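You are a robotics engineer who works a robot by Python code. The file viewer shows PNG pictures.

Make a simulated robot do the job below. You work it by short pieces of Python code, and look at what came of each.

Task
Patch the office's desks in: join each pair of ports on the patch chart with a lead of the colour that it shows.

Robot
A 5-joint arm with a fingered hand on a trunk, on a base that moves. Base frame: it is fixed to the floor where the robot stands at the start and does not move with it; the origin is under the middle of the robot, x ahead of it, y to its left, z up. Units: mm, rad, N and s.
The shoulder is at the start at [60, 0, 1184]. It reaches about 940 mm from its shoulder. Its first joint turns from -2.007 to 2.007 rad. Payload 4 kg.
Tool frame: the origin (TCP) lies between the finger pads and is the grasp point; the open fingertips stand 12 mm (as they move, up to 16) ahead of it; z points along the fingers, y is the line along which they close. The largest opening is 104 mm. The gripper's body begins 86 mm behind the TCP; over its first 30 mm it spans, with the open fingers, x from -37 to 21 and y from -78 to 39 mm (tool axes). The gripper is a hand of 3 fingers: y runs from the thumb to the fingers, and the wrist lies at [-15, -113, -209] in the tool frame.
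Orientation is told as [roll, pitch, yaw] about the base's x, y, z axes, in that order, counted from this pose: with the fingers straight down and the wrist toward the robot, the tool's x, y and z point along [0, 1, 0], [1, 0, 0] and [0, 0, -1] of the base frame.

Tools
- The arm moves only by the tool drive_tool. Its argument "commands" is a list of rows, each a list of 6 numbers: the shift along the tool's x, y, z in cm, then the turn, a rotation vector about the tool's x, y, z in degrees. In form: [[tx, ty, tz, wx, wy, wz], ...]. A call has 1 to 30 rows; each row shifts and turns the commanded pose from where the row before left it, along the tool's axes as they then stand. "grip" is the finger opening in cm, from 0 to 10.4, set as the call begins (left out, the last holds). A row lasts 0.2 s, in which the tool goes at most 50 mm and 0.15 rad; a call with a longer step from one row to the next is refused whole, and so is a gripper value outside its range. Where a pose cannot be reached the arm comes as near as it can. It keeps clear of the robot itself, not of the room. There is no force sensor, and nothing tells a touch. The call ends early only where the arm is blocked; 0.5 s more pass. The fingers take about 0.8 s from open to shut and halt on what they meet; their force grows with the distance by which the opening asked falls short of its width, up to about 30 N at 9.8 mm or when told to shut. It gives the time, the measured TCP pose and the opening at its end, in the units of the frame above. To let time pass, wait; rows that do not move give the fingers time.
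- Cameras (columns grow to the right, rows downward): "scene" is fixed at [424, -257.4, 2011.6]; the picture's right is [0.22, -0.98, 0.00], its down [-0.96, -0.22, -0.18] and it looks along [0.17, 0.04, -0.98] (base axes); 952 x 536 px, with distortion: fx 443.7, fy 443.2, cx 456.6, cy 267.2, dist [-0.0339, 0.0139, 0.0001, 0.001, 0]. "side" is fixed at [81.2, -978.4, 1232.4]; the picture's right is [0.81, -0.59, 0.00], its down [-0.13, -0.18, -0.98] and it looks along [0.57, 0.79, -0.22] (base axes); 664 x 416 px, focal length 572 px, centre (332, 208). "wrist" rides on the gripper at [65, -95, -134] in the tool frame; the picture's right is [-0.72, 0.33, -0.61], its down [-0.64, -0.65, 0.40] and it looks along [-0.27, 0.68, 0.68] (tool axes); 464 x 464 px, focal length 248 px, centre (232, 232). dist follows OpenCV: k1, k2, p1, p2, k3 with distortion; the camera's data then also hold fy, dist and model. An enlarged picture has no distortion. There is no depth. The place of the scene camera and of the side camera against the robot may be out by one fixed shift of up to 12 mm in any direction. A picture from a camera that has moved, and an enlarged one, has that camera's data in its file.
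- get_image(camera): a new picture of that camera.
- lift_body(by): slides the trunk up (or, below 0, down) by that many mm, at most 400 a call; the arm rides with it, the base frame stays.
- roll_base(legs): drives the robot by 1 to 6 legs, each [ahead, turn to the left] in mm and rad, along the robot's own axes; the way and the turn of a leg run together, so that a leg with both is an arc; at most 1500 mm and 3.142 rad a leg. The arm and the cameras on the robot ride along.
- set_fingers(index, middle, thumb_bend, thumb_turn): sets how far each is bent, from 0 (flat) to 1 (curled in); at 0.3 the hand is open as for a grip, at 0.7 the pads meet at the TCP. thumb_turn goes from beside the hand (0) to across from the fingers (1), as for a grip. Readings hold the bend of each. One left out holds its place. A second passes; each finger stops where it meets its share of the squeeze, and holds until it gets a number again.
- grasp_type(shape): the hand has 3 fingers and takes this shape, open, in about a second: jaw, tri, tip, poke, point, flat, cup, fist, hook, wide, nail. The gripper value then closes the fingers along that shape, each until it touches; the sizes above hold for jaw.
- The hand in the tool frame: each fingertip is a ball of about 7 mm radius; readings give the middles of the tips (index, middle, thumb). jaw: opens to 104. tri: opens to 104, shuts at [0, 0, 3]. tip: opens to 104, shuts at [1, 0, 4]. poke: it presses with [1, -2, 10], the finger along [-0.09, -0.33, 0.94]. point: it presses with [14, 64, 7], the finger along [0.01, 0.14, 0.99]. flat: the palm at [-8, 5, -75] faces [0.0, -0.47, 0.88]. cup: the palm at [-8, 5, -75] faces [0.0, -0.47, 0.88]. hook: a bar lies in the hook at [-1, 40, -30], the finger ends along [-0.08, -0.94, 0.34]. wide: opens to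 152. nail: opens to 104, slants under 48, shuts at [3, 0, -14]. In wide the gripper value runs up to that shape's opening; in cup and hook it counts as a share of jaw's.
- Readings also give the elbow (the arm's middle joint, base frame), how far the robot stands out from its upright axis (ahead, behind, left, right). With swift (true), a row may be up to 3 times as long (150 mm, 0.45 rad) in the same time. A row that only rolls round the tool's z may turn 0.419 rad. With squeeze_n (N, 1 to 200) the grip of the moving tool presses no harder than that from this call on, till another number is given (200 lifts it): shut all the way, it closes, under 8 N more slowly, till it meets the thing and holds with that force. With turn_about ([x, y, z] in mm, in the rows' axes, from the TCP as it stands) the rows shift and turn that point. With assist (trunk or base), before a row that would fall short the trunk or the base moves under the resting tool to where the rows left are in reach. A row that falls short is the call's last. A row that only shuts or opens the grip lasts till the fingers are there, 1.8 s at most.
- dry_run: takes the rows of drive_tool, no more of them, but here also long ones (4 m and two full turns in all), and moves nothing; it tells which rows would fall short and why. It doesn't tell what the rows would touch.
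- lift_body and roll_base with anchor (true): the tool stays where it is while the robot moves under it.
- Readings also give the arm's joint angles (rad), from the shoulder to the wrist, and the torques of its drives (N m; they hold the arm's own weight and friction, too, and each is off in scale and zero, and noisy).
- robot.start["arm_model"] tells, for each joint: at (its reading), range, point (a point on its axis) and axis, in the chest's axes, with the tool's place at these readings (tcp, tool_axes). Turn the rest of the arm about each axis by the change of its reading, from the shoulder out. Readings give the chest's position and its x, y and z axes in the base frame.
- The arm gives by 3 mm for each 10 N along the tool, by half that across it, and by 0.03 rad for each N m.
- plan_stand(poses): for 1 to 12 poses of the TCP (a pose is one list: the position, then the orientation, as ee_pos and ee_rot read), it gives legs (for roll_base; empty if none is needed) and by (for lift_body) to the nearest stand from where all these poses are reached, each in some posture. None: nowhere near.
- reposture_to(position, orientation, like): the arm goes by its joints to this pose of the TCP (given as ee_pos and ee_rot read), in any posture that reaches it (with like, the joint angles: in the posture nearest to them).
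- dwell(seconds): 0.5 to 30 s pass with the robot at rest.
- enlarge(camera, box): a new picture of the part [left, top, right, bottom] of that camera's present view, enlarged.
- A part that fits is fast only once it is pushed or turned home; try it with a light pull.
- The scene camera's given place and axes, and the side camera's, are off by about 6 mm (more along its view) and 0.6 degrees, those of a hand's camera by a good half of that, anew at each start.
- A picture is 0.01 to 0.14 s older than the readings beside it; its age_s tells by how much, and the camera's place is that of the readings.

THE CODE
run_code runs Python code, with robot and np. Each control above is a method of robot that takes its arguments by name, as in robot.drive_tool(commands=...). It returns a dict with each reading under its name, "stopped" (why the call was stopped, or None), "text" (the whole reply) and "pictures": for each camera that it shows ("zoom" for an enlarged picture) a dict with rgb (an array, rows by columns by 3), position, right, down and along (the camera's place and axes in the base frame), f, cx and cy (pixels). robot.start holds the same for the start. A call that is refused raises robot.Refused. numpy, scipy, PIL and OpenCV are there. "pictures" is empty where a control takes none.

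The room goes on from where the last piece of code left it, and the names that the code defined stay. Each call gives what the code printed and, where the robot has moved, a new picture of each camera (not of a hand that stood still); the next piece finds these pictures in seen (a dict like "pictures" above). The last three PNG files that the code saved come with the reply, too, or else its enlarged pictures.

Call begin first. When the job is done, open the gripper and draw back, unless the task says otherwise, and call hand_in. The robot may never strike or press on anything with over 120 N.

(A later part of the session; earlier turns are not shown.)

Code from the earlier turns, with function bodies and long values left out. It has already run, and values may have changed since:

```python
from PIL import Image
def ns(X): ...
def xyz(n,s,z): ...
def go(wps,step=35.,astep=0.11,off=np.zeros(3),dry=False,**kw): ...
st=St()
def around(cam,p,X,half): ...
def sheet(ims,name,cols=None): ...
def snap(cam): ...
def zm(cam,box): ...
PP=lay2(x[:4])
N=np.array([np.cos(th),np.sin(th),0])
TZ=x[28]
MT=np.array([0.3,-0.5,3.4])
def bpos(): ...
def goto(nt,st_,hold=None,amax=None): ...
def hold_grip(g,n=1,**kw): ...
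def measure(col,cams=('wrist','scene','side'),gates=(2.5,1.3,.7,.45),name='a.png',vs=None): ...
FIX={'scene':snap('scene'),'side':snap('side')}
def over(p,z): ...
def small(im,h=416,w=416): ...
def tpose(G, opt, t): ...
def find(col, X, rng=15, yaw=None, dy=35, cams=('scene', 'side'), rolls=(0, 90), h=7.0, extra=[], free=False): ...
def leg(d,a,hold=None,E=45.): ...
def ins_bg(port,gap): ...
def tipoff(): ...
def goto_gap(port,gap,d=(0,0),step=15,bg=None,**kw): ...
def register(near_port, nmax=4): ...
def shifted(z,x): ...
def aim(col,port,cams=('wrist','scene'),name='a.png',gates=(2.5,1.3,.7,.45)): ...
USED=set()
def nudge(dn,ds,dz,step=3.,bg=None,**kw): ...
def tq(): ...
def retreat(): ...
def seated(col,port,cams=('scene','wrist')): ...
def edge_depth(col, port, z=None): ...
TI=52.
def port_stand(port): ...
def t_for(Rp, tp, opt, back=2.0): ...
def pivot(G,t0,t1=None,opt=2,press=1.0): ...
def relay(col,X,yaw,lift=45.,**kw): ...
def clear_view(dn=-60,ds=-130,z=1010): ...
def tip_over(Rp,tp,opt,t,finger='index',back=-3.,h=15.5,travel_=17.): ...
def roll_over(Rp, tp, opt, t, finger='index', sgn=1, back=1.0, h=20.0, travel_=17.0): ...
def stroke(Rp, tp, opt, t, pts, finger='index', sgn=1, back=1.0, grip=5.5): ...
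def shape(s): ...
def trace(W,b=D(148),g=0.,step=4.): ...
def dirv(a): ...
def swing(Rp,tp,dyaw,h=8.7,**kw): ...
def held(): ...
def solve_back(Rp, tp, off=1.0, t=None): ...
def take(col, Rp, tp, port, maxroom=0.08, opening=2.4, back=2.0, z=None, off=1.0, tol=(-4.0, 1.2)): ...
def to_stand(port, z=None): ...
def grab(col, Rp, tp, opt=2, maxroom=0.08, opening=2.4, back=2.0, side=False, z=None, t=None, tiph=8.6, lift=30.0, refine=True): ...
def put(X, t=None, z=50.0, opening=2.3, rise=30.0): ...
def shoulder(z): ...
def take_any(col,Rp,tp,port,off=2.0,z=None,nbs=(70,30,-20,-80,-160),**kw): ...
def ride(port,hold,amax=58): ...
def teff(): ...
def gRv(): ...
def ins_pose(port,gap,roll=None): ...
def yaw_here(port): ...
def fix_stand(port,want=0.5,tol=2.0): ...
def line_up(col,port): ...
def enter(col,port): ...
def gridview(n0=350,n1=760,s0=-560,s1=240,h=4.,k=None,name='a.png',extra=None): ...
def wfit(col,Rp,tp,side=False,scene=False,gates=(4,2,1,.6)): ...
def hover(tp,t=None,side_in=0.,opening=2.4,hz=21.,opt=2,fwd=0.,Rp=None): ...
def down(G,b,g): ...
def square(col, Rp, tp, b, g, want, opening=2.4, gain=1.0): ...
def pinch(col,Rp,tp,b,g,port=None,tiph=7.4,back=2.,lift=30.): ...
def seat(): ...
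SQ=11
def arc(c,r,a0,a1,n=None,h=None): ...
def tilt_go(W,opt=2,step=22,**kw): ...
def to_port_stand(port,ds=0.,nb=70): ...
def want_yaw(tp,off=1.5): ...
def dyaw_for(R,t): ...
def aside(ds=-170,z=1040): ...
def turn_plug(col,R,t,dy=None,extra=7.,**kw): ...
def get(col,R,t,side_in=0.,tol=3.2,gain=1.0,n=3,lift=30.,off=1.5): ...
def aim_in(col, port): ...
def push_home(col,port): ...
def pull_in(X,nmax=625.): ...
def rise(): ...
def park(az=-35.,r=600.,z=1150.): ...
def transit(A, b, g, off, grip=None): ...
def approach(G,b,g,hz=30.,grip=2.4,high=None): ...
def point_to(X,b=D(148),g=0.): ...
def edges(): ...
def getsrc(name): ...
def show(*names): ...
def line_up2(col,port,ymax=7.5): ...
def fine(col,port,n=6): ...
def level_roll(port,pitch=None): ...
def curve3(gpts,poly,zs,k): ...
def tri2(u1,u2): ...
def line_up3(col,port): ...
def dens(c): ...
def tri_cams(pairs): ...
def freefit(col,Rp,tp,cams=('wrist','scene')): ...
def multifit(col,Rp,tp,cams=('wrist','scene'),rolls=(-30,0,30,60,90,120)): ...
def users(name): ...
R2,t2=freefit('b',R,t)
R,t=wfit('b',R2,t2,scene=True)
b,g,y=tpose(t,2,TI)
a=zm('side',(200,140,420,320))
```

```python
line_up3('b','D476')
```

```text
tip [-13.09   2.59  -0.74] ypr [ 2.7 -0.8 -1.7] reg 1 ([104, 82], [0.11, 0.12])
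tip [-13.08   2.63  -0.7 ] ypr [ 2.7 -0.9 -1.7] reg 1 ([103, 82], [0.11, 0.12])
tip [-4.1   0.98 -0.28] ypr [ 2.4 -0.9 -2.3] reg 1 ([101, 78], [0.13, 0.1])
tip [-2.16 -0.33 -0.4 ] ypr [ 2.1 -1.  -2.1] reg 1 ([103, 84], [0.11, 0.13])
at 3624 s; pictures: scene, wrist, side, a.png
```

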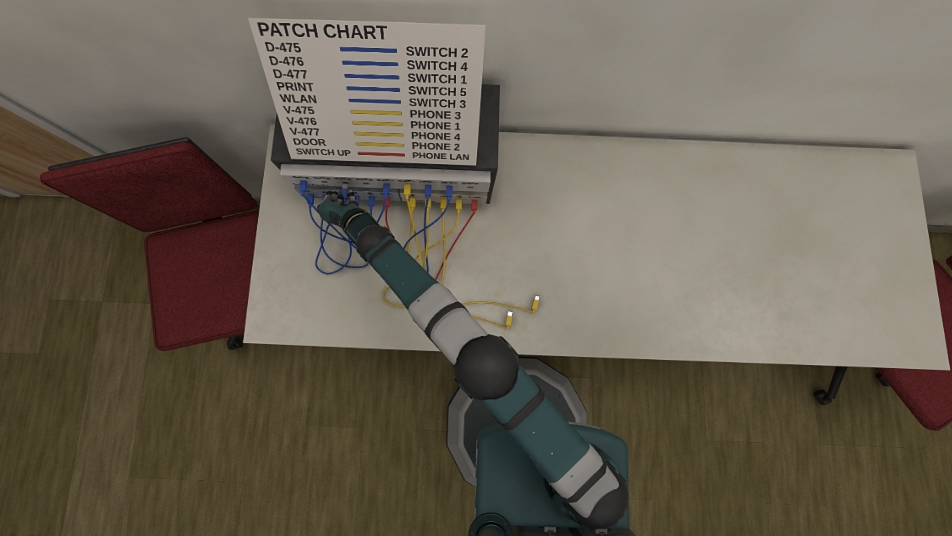

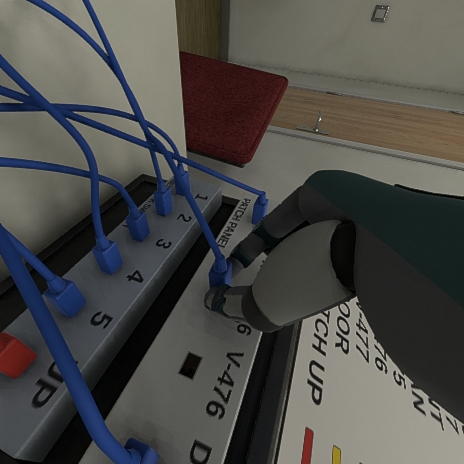

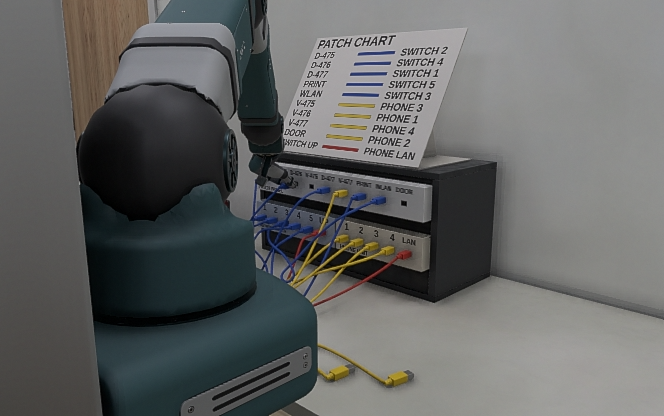

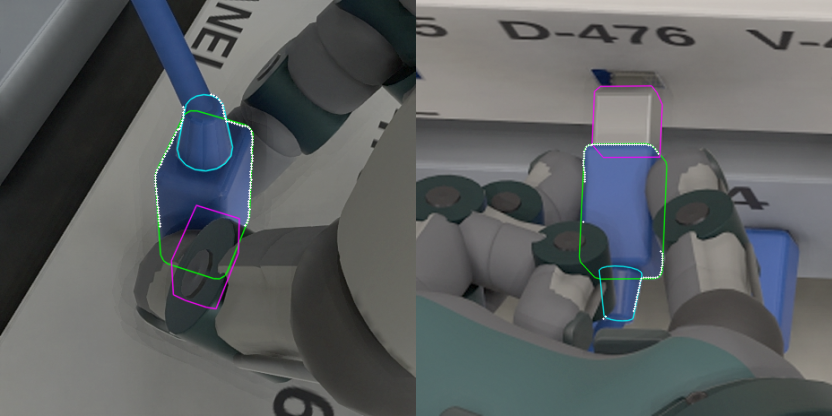

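```python
enter('b','D476'); push_home('b','D476')
```

```text
tip [3.58 0.1  0.12] ypr [ 1.6 -1.4 -1.6] reg 1 ([105, 95], [0.13, 0.15])
 J1 1.7
tip [ 6.54  0.18 -0.09] ypr [ 1.5 -0.2 -2.5] reg 1 ([104, 77], [0.13, 0.14])
 J1 3.4 edge -7.0
tip [8.19 0.19 0.07] ypr [ 0.5 -0.1 -2.3] reg 1 ([103, 71], [0.13, 0.12])
 J1 6.2 edge -5.2
tip [11.63  0.04  0.23] ypr [ 0.2 -0.2 -2.2] reg 1 ([103, 70], [0.18, 0.11])
 J1 9.2 edge -1.7
tip [12.1   0.02 -0.07] ypr [-0.2  0.5 -2.4] reg 1 ([101, 72], [0.12, 0.12])
 J1 15.0 edge -1.3
Traceback (most recent call last):
  File "code287", line 1, in <module>
    enter('b','D476'); push_home('b','D476')
                       ~~~~~~~~~^^^^^^^^^^^^
RuntimeError: stuck
at 3630 s; pictures: scene, wrist, side, a.png
```

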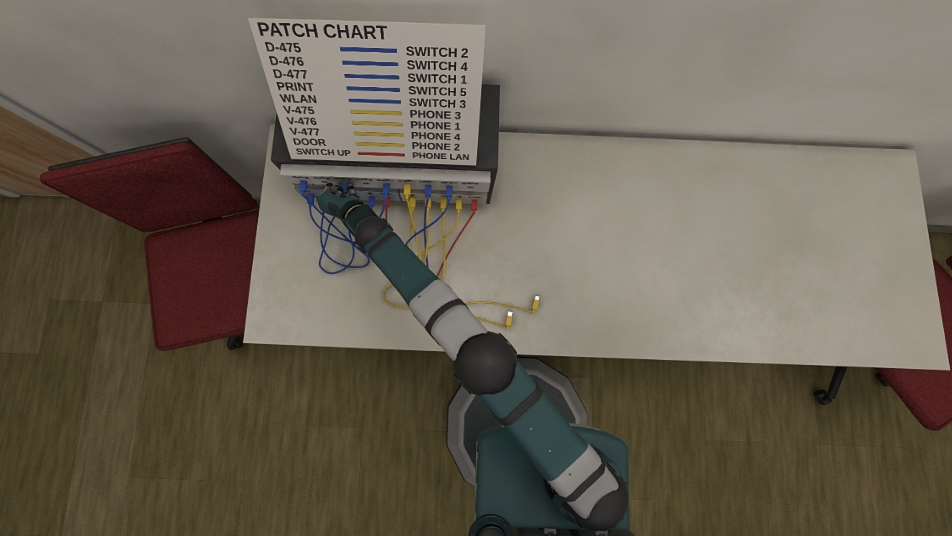

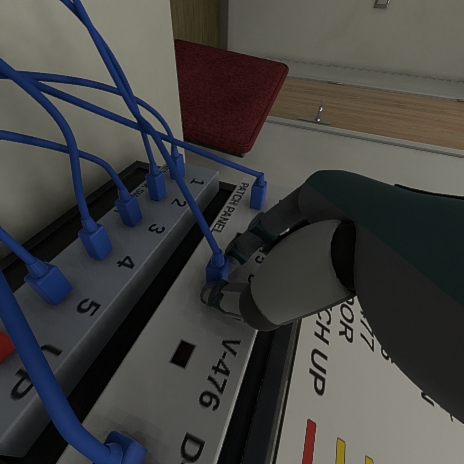

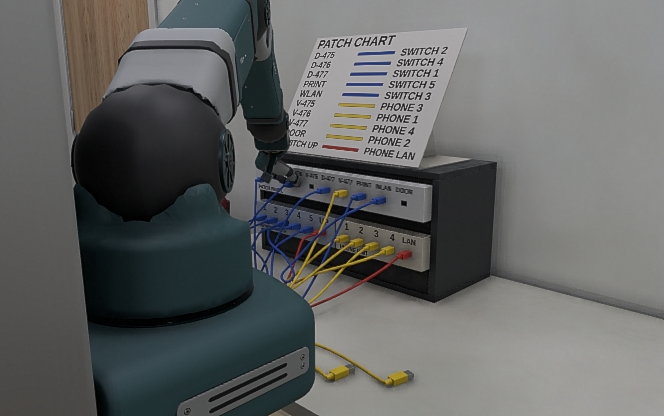

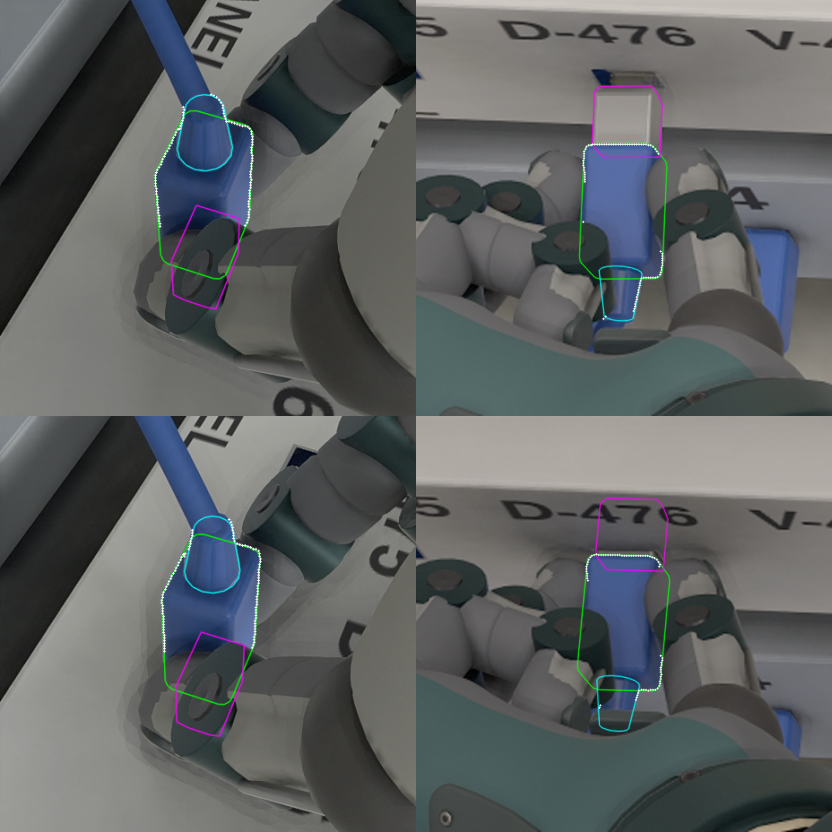

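```python
show('nudge'); show('aim_in')
q0=st.q0
print('seat',seat(), ns(st.p+st.R@MT-PP['D476']))
for i in range(3):
    f=tq()[0]-q0
    if f<2.5: break
    nudge(-min(4,f*0.45),0,0,step=1.5); print('J1 %.1f'%(tq()[0]-q0), ns(st.p+st.R@MT-PP['D476']))
hold_grip(2.0,2,squeeze_n=SQ)
print('open', ns(st.p+st.R@MT-PP['D476']), 'edge',edge_depth('b','D476')[0])
```

```text
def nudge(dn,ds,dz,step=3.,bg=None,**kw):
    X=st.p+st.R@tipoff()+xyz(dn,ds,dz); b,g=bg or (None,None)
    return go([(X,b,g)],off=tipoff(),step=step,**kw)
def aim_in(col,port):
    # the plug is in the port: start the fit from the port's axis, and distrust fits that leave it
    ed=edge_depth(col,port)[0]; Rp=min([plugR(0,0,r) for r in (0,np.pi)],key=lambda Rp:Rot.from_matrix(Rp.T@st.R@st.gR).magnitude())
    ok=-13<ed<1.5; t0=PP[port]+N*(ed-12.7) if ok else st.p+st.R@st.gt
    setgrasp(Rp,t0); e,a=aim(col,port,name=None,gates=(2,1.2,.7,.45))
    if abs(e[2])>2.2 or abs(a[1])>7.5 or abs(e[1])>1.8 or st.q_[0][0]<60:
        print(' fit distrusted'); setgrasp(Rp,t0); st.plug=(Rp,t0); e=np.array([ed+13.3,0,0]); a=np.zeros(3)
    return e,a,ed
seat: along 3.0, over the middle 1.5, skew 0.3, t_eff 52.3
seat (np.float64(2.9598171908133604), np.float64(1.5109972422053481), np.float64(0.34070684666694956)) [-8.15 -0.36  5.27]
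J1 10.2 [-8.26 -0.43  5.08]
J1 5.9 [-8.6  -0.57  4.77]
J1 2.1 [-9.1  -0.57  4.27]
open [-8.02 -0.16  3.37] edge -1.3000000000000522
at 3634 s; pictures: scene, wrist, side, 4564_zoom.png
```

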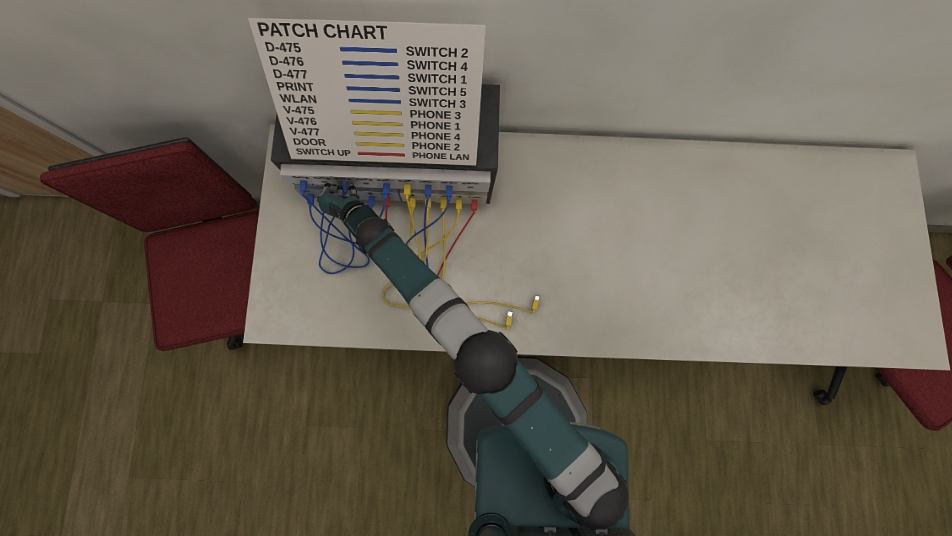

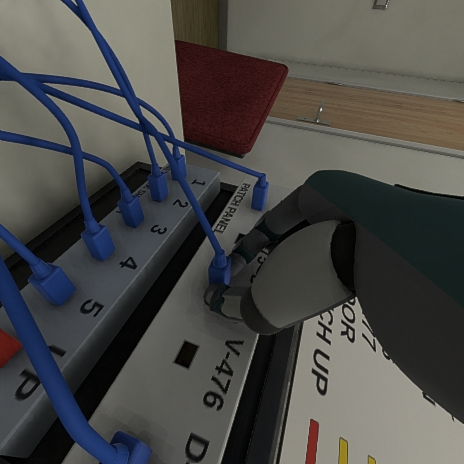

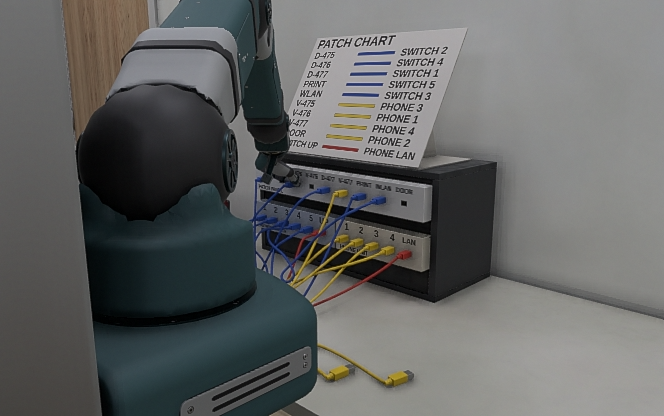

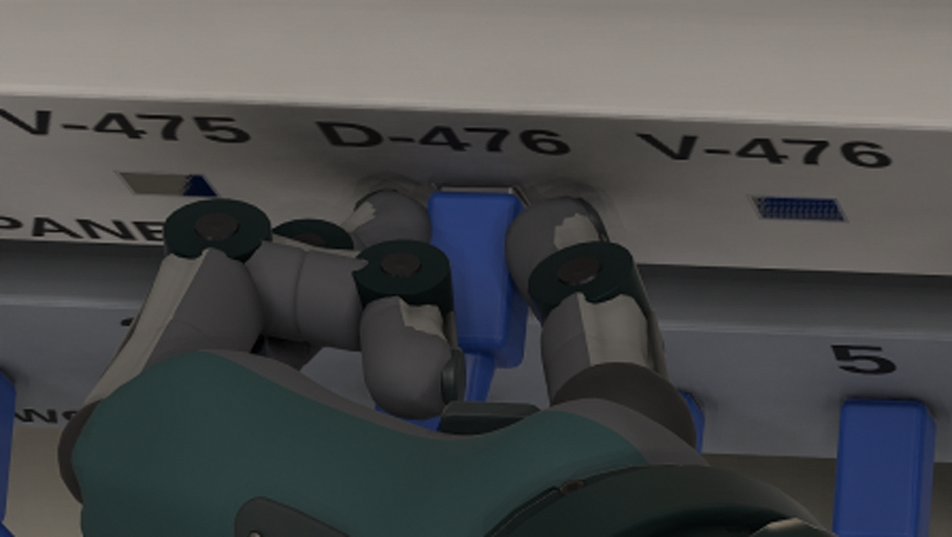

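```python
print(st.r['opening'], st.tips, tq()-0, q0)
print(st.r['text'][:1500])
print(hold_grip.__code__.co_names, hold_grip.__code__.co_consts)
```

```text
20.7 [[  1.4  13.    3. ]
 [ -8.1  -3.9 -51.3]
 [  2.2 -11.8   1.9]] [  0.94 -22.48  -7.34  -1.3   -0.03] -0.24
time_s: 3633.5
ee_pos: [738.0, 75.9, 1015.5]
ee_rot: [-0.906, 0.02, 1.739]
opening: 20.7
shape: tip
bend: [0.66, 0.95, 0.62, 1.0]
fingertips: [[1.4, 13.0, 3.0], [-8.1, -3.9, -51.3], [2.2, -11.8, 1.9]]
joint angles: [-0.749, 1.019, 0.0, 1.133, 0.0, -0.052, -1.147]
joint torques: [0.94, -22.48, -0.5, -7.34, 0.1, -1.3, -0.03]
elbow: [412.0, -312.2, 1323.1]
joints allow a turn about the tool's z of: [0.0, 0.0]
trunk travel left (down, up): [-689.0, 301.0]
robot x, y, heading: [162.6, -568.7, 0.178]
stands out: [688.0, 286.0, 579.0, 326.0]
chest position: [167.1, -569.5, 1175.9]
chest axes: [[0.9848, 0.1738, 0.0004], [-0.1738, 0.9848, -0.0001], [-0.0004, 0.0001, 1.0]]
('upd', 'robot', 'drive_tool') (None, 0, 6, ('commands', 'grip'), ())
at 3634 s; pictures: none, as the robot has not moved
```

```python
P=PP['D476']
go([(P+xyz(-17.5,0.2,1.6),None,None)],off=MT,step=3); print(ns(st.p+st.R@MT-P))
er=ns(st.p+st.R@MT-P)-[-17.5,0.0,1.6]
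if np.abs(er[1:]).max()>0.7: nudge(0,-er[1],-er[2],step=1.5); print(ns(st.p+st.R@MT-P))
st.q0=tq()[0]
hold_grip(0,2,squeeze_n=16); print(held(),st.r['opening'],'J1 %.1f'%(tq()[0]-st.q0))
e,a,ed=aim_in('b','D476'); st.e=e; print(ed); seat()
for i in range(4):
    nudge(2.0,0,0,step=1.5); e,a,ed=aim_in('b','D476'); st.e=e; f=tq()[0]-st.q0; print(' J1 %.1f edge %.1f'%(f,ed), ns(st.p+st.R@MT-P))
    if ed>-0.25 or f>11: break
sheet(st.ims,'a.png')
```

```text
[-17.23  -0.05   0.68]
[-17.28   0.27   2.17]
True 9.7 J1 -0.1
tip [12.15 -0.13  0.08] ypr [-0.5 -0.2 -2.7] reg 1 ([86, 92], [0.16, 0.1])
-1.3000000000000522
seat: along -3.1, over the middle 1.6, skew -0.7, t_eff 51.8
tip [12.17 -0.05 -0.09] ypr [-0.4  0.2 -2.6] reg 1 ([87, 90], [0.14, 0.12])
 J1 2.2 edge -1.3 [-16.33  -0.11   2.07]
tip [12.12 -0.12  0.18] ypr [-0.5 -0.  -2.5] reg 1 ([86, 89], [0.15, 0.11])
 J1 4.8 edge -1.3 [-16.21  -0.03   1.57]
tip [12.81 -0.16 -0.04] ypr [-1.6  1.2 -1.1] reg 1 ([84, 87], [0.17, 0.09])
 J1 5.9 edge -0.4 [-15.34   2.04   3.08]
tip [13.33 -0.16 -0.06] ypr [-1.5  0.6 -1.3] reg 1 ([84, 90], [0.17, 0.1])
 J1 7.1 edge -0.0 [-14.77   1.24   1.97]
at 3639 s; pictures: scene, wrist, side, a.png
```

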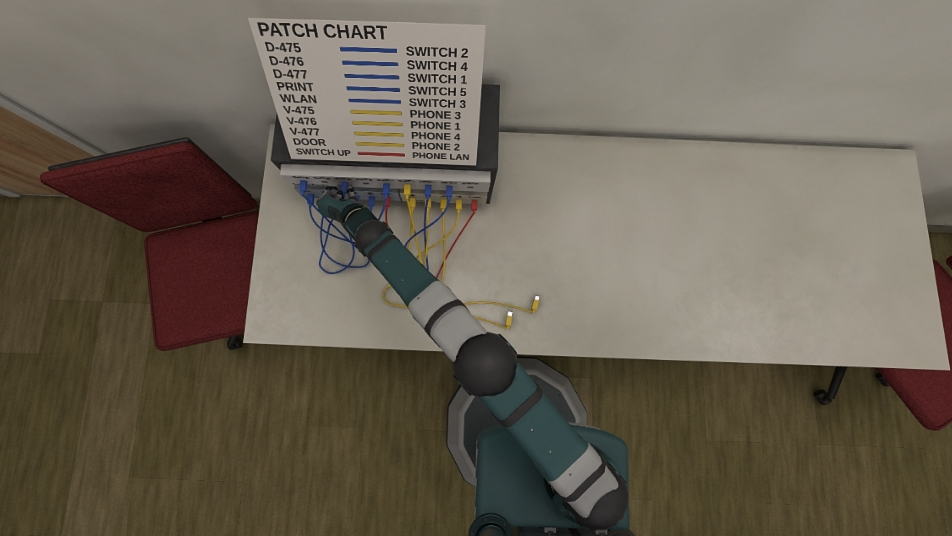

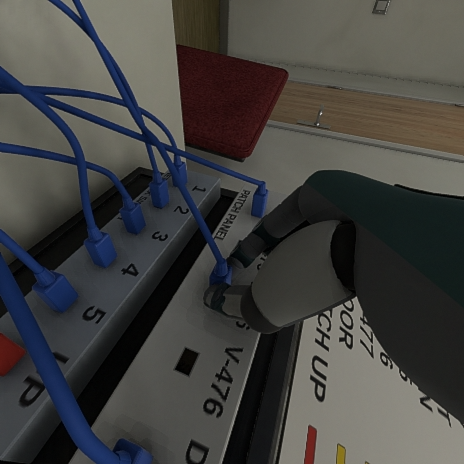

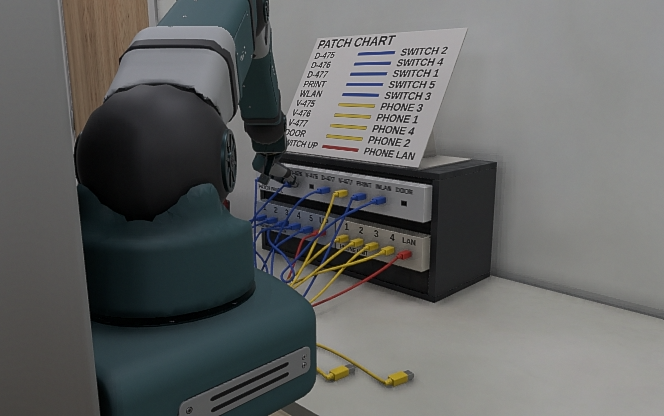

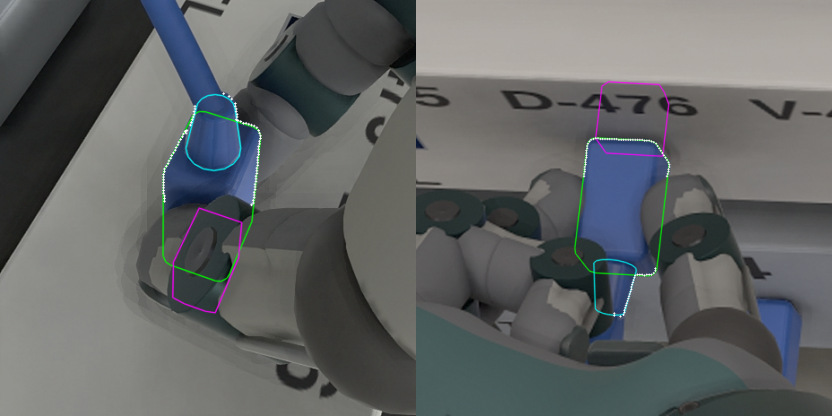

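```python
def finish(col,port):
    q0=st.q0
    nudge(1.0,-0.5,0); f=tq()[0]-q0; print(' push J1 %.1f'%f); nudge(-(f*0.8+3.6),0.3,0,step=1.5); print(' pull J1 %.1f edge %.1f'%(tq()[0]-q0,edge_depth(col,port)[0]))
    nudge(1.6,0,0); hold_grip(2.2,2,squeeze_n=SQ); retreat(); st.holding=False; USED.add(port)
    z=around('scene',FIX['scene'],PP[port]-N*12,20); print(port,'edge after release %.1f'%edge_depth(col,port,z)[0]); return z
z=finish('b','D476')
park(0,600,1120)
edges()
o=gridview(350,760,-620,240,name='a.png')
a=zm('side',(230,140,450,320)); Image.fromarray(a['rgb']).save('b.png')
```

```text
push J1 8.0
 pull J1 -2.1 edge -0.2
D476 edge after release -0.3
{'D475': -0.0, 'D476': -0.3, 'D477': -0.1, 'V477': 0.1, 'PRINT': -0.0, 'WLAN': -0.0, 'S1': 0.1, 'S2': -0.4, 'S3': -0.1, 'S4': -0.0, 'S5': -0.0, 'UP': -0.4, 'P1': 0.1, 'P2': -12.3, 'P3': 0.1, 'P4': -0.0, 'LAN': 0.1}
at 3651 s; pictures: scene, wrist, side, a.png, b.png
```

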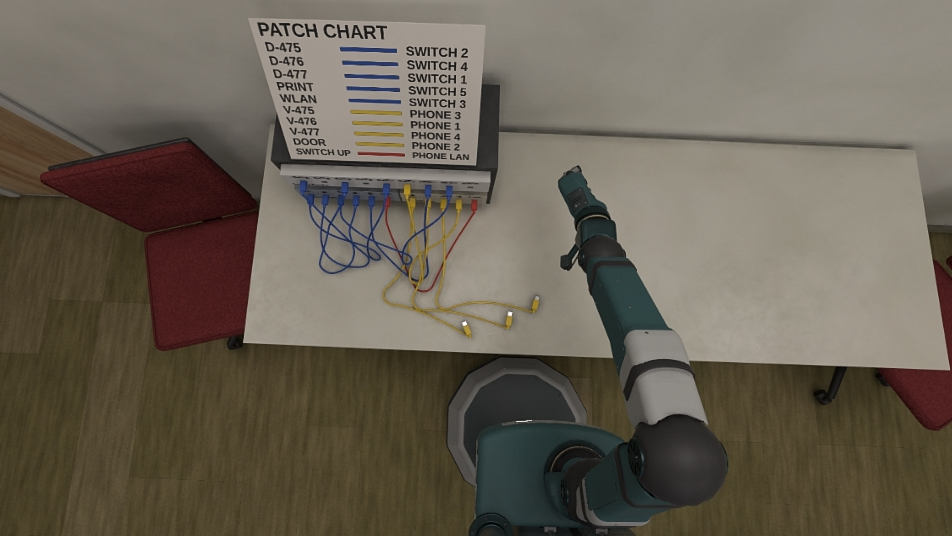

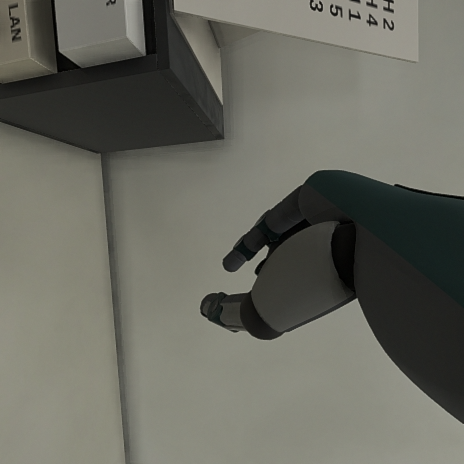

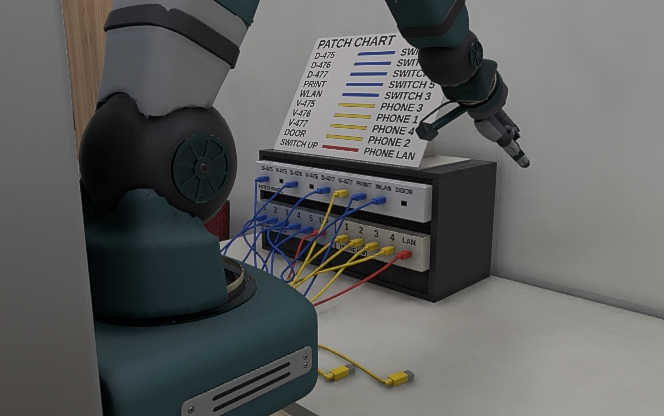

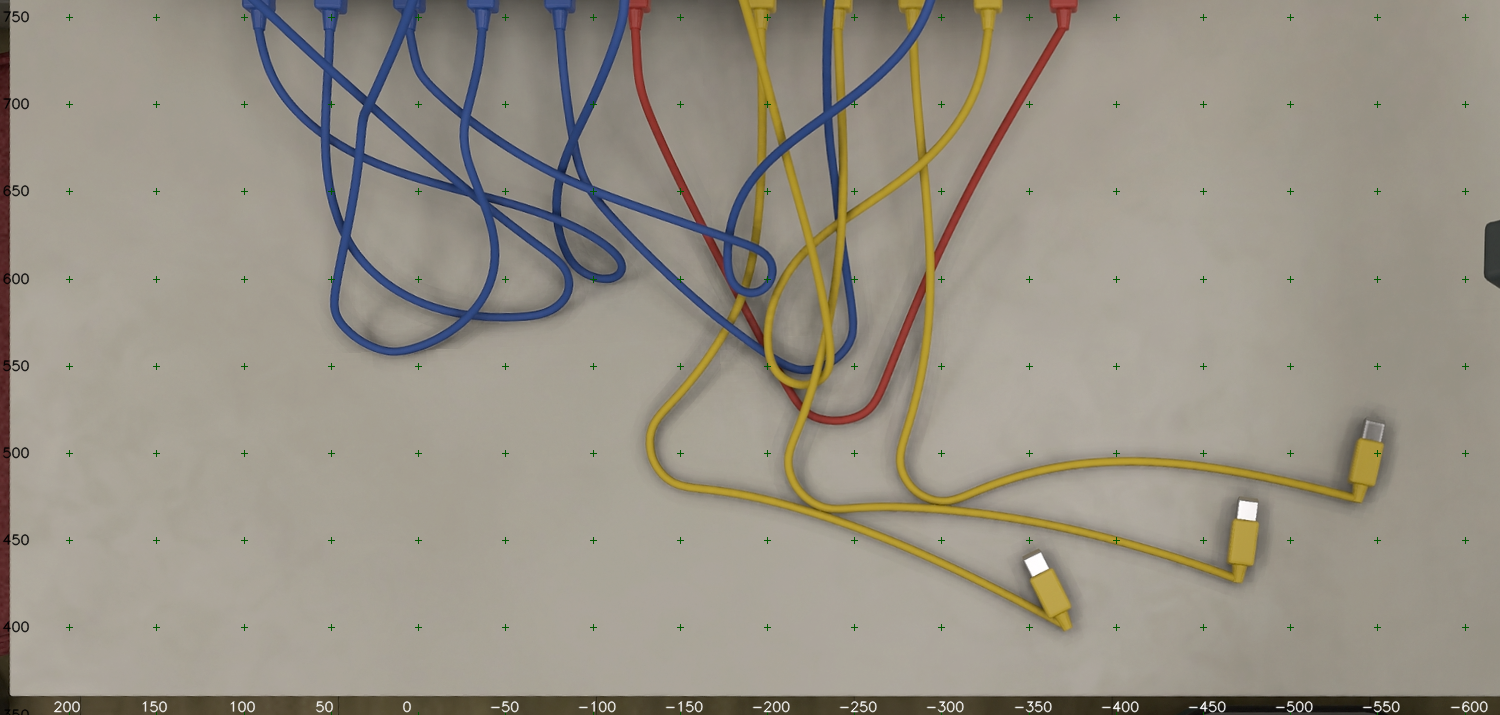

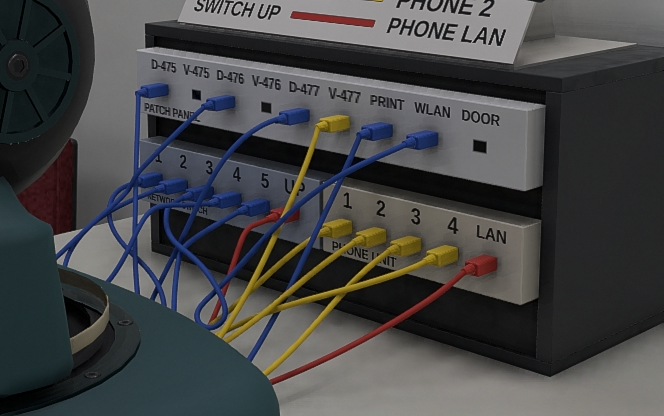

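```python
ims=[]
for p_ in ['D475','D476','D477','S2']:
    z=around('scene',FIX['scene'],PP[p_]-N*8,9); ims.append(small(z))
for p_ in ['D475','D476','D477','S2']:
    z=around('side',FIX['side'],PP[p_]-N*12,20); ims.append(small(z))
sheet(ims,'a.png',4)
show('edge_depth'); show('retreat')
```

```text
edge_depth ??
retreat ??
at 3651 s; pictures: a.png
```

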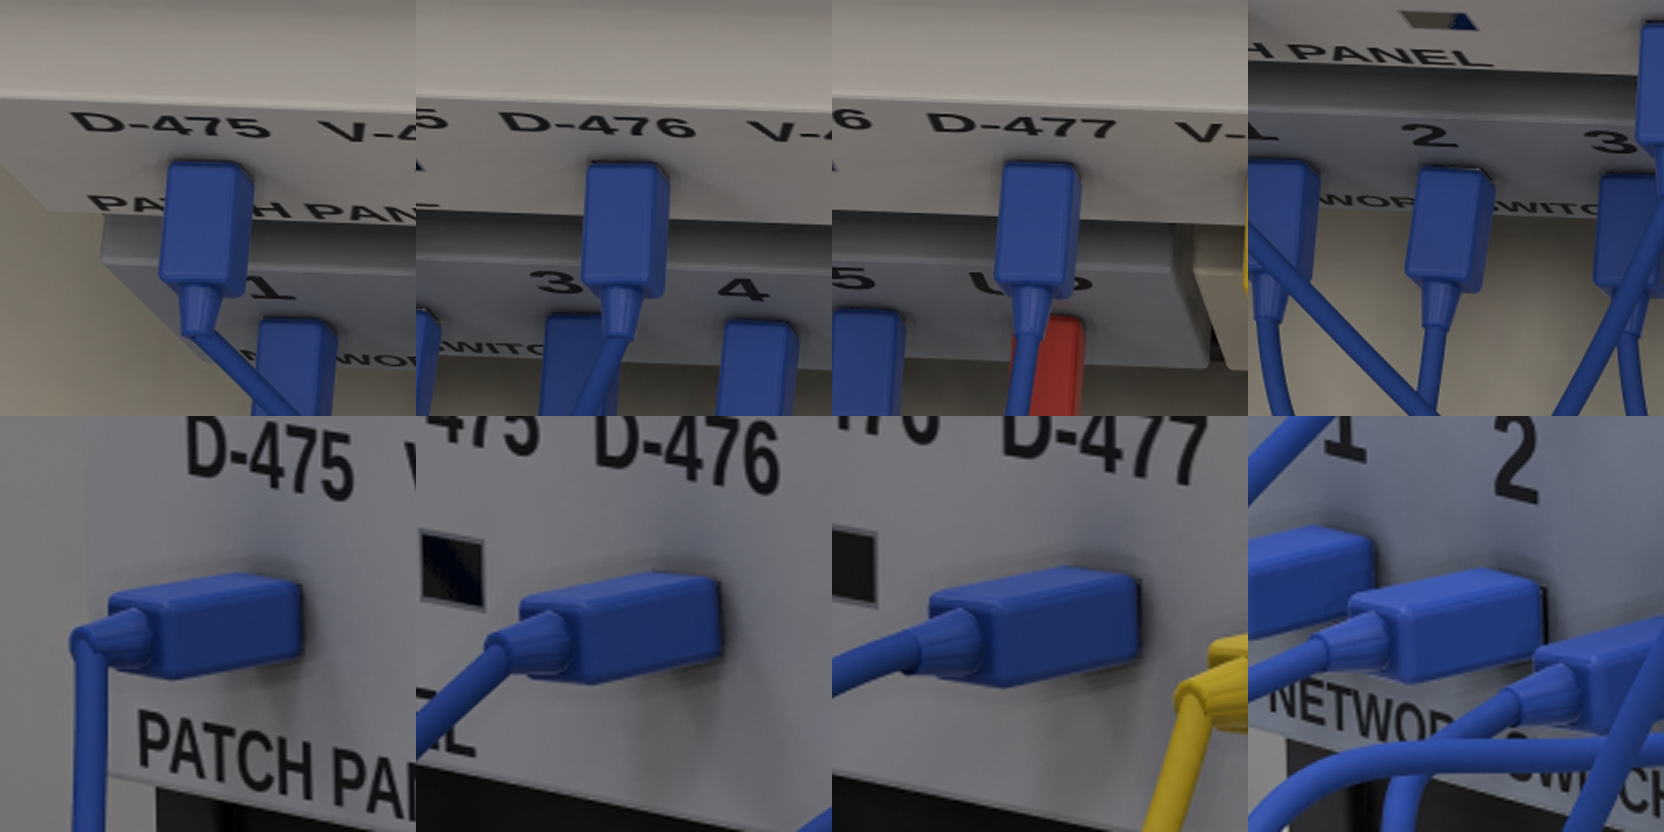

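```python
shoulder(1150); goto(-30,-558); print(np.round(bpos(),2), ns(st.sh))
park(-25,560,1120)
R,t=find('y',xyz(495,-545,TZ+7),rng=15,yaw=-10,dy=25,cams=('scene',),rolls=(0,90))
print('want',want_yaw(t), dyaw_for(R,t)[0]); sheet(st.fims,'a.png')
```

```text
[ -28.24 -558.62   -0.02] [  31.75 -559.55 1151.6 ]
found y [ 494.37 -542.63  825.91] ypr [-12.66  -0.82  -0.73] det 0.92 n [154] score 140
want -36.910879774946935 -25.32991624056853
at 3660 s; pictures: scene, wrist, side, a.png
```

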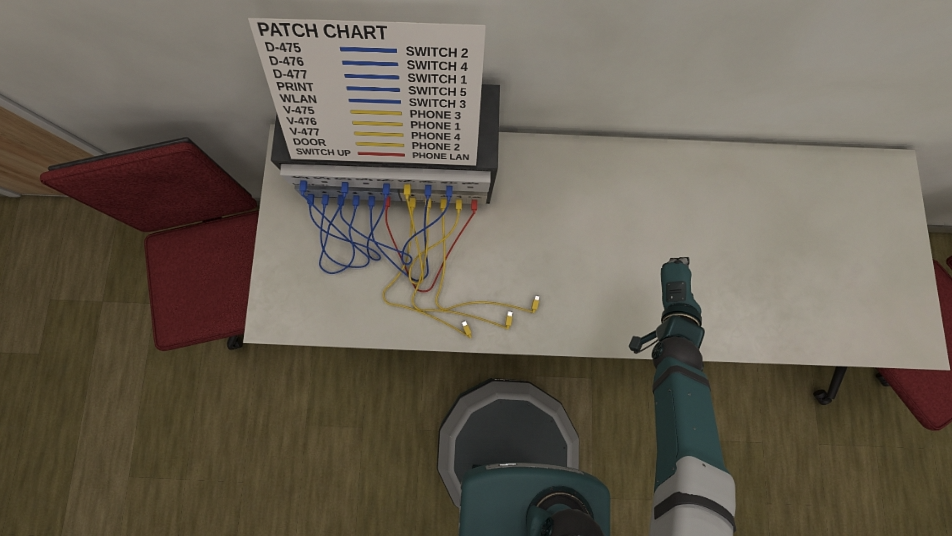

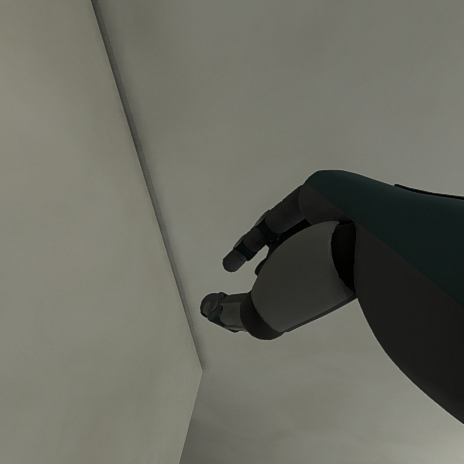

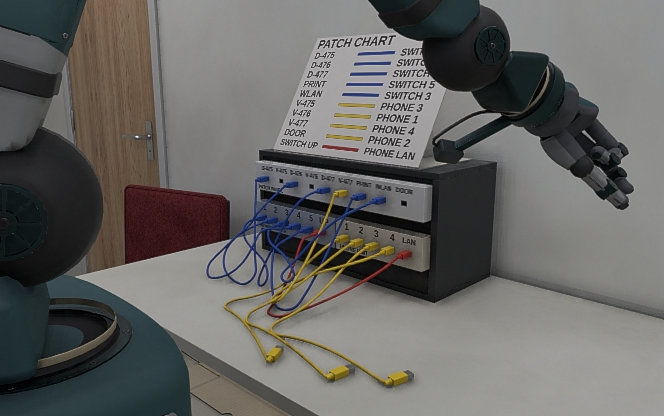

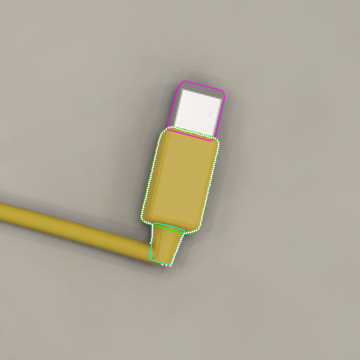

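```python
o=gridview(430,760,-400,-100,name='a.png')
a=zm('side',(215,215,435,395)); Image.fromarray(a['rgb']).resize((1328,832),Image.LANCZOS).save('b.png')
```

```text
at 3660 s; pictures: a.png, b.png
```

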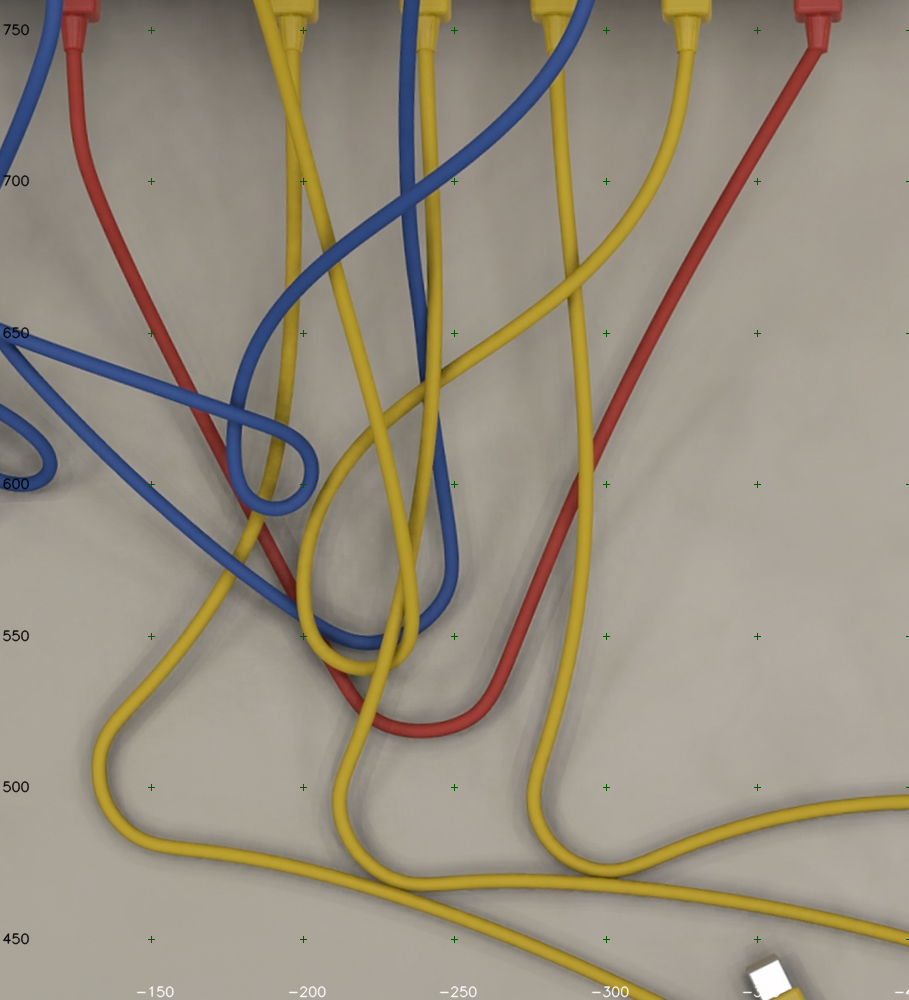

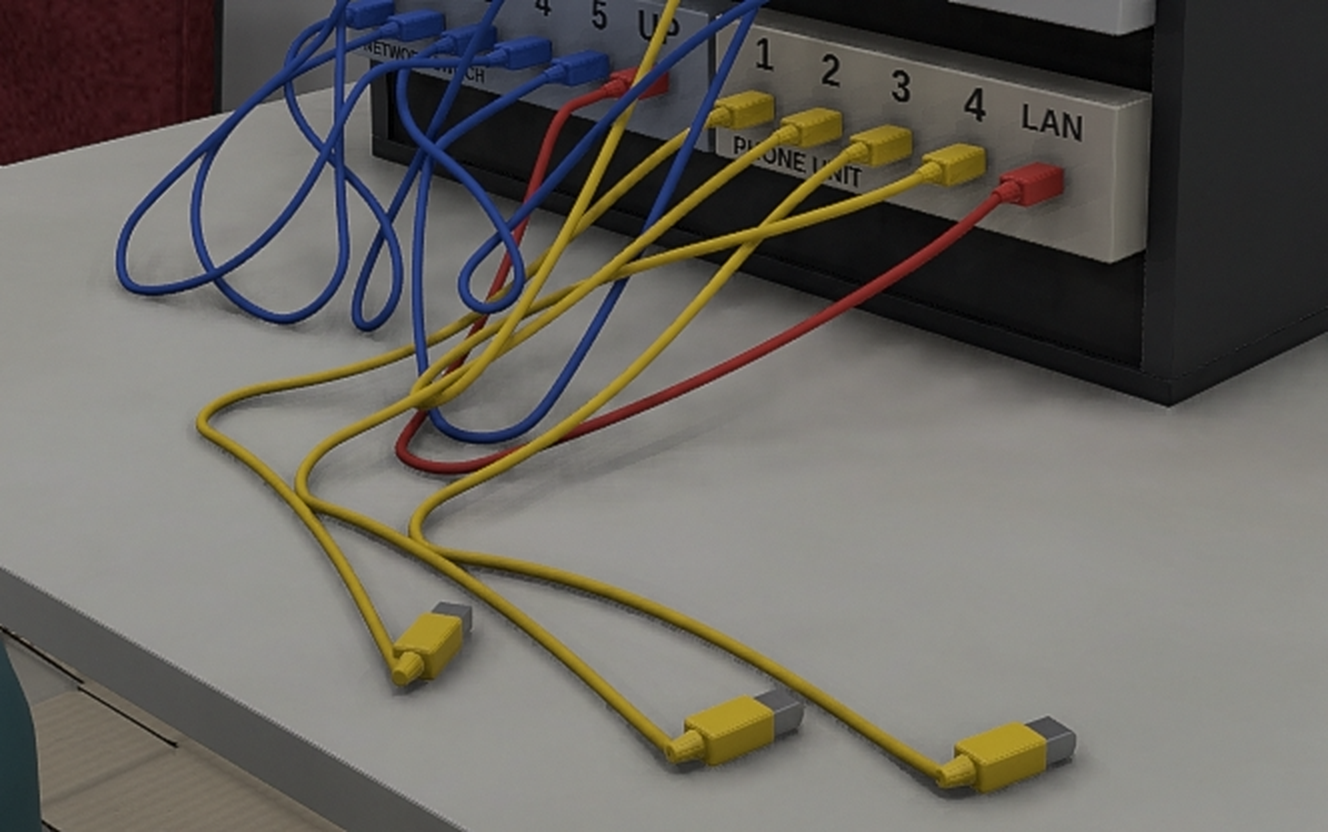

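```python
shoulder(1250)
R,t=turn_plug('y',R,t,extra=0.)
print('want',want_yaw(t)); sheet(st.fims,'a.png')
```

```text
swing by -25
down err [-0.81  0.7   0.11]
found y [ 493.21 -551.86  825.91] ypr [-40.43  -1.43  -0.94] det 0.94 n [130] score 117
want -37.92692586618521
at 3679 s; pictures: scene, wrist, side, a.png
```

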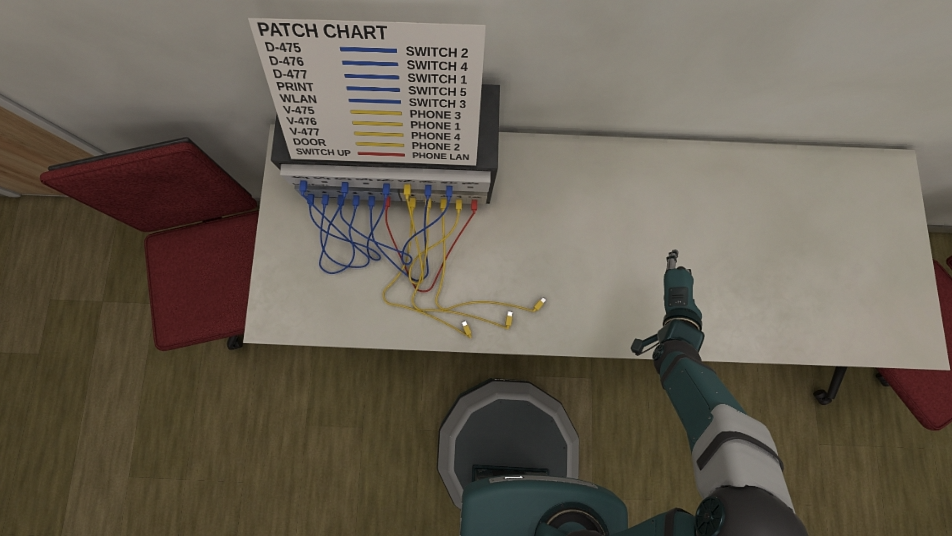

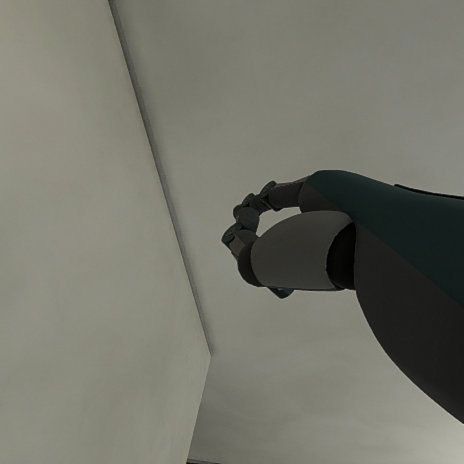

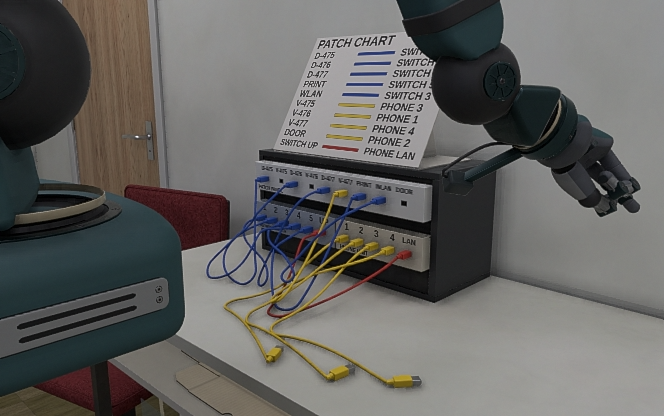

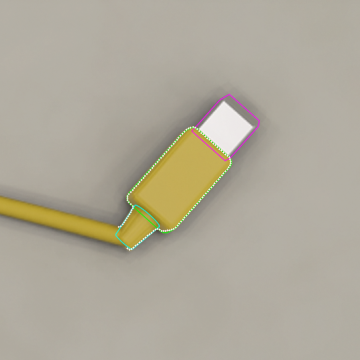

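```python
get('y',R,t)
```

```text
hand yaw -39.4
wfit [ 493.74 -551.53  825.59] [-40.24   0.02  -0.62] [174]
down err [-0.41 -0.48 -0.73]
plug [ 492.6 -551.4  854.3] ypr [-39.8  -0.1  -3.2] in tool [ 2.5 -0.2  3.4] ([79, 39], [0.21, 0.12])
seat: along 1.0, over the middle 1.5, skew -0.6, t_eff 52.1
at 3689 s; pictures: scene, wrist, side, b.png
```

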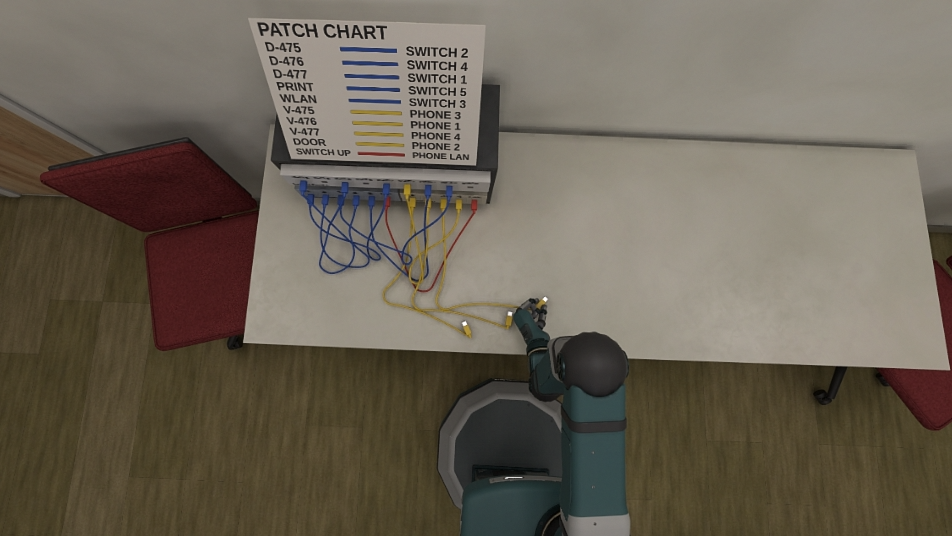

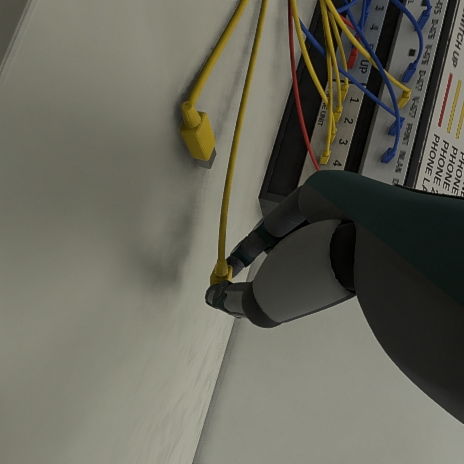

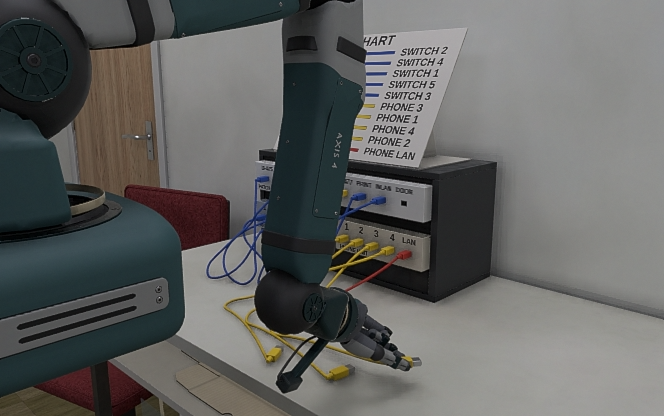

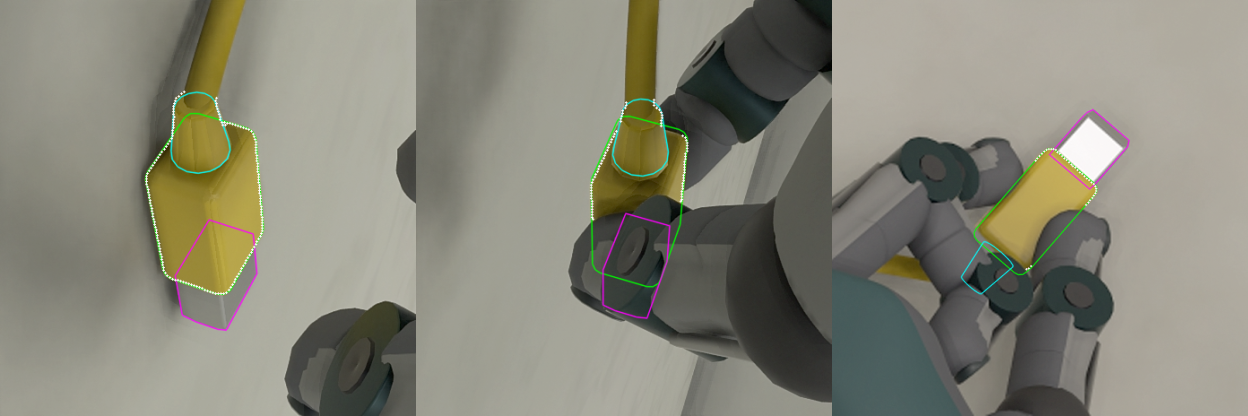

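```python
hold_grip(0,1,squeeze_n=15)
tilt_go([(505,-535,110,52),(525,-480,210,52),(535,-390,280,52)],step=14)
print(held()); measure('y',cams=('wrist','scene'),name=None); seat()
a=zm('side',(200,100,480,400)); Image.fromarray(a['rgb']).resize((1328,832),Image.LANCZOS).save('b.png')
```

```text
True
plug [ 534.  -387.5 1095.6] ypr [-26.8  -9.2  -0.6] in tool [ 2.5 -0.9  6.5] ([96, 54], [0.14, 0.2])
seat: along -0.8, over the middle 3.6, skew -4.7, t_eff 42.8
at 3700 s; pictures: scene, wrist, side, b.png
```

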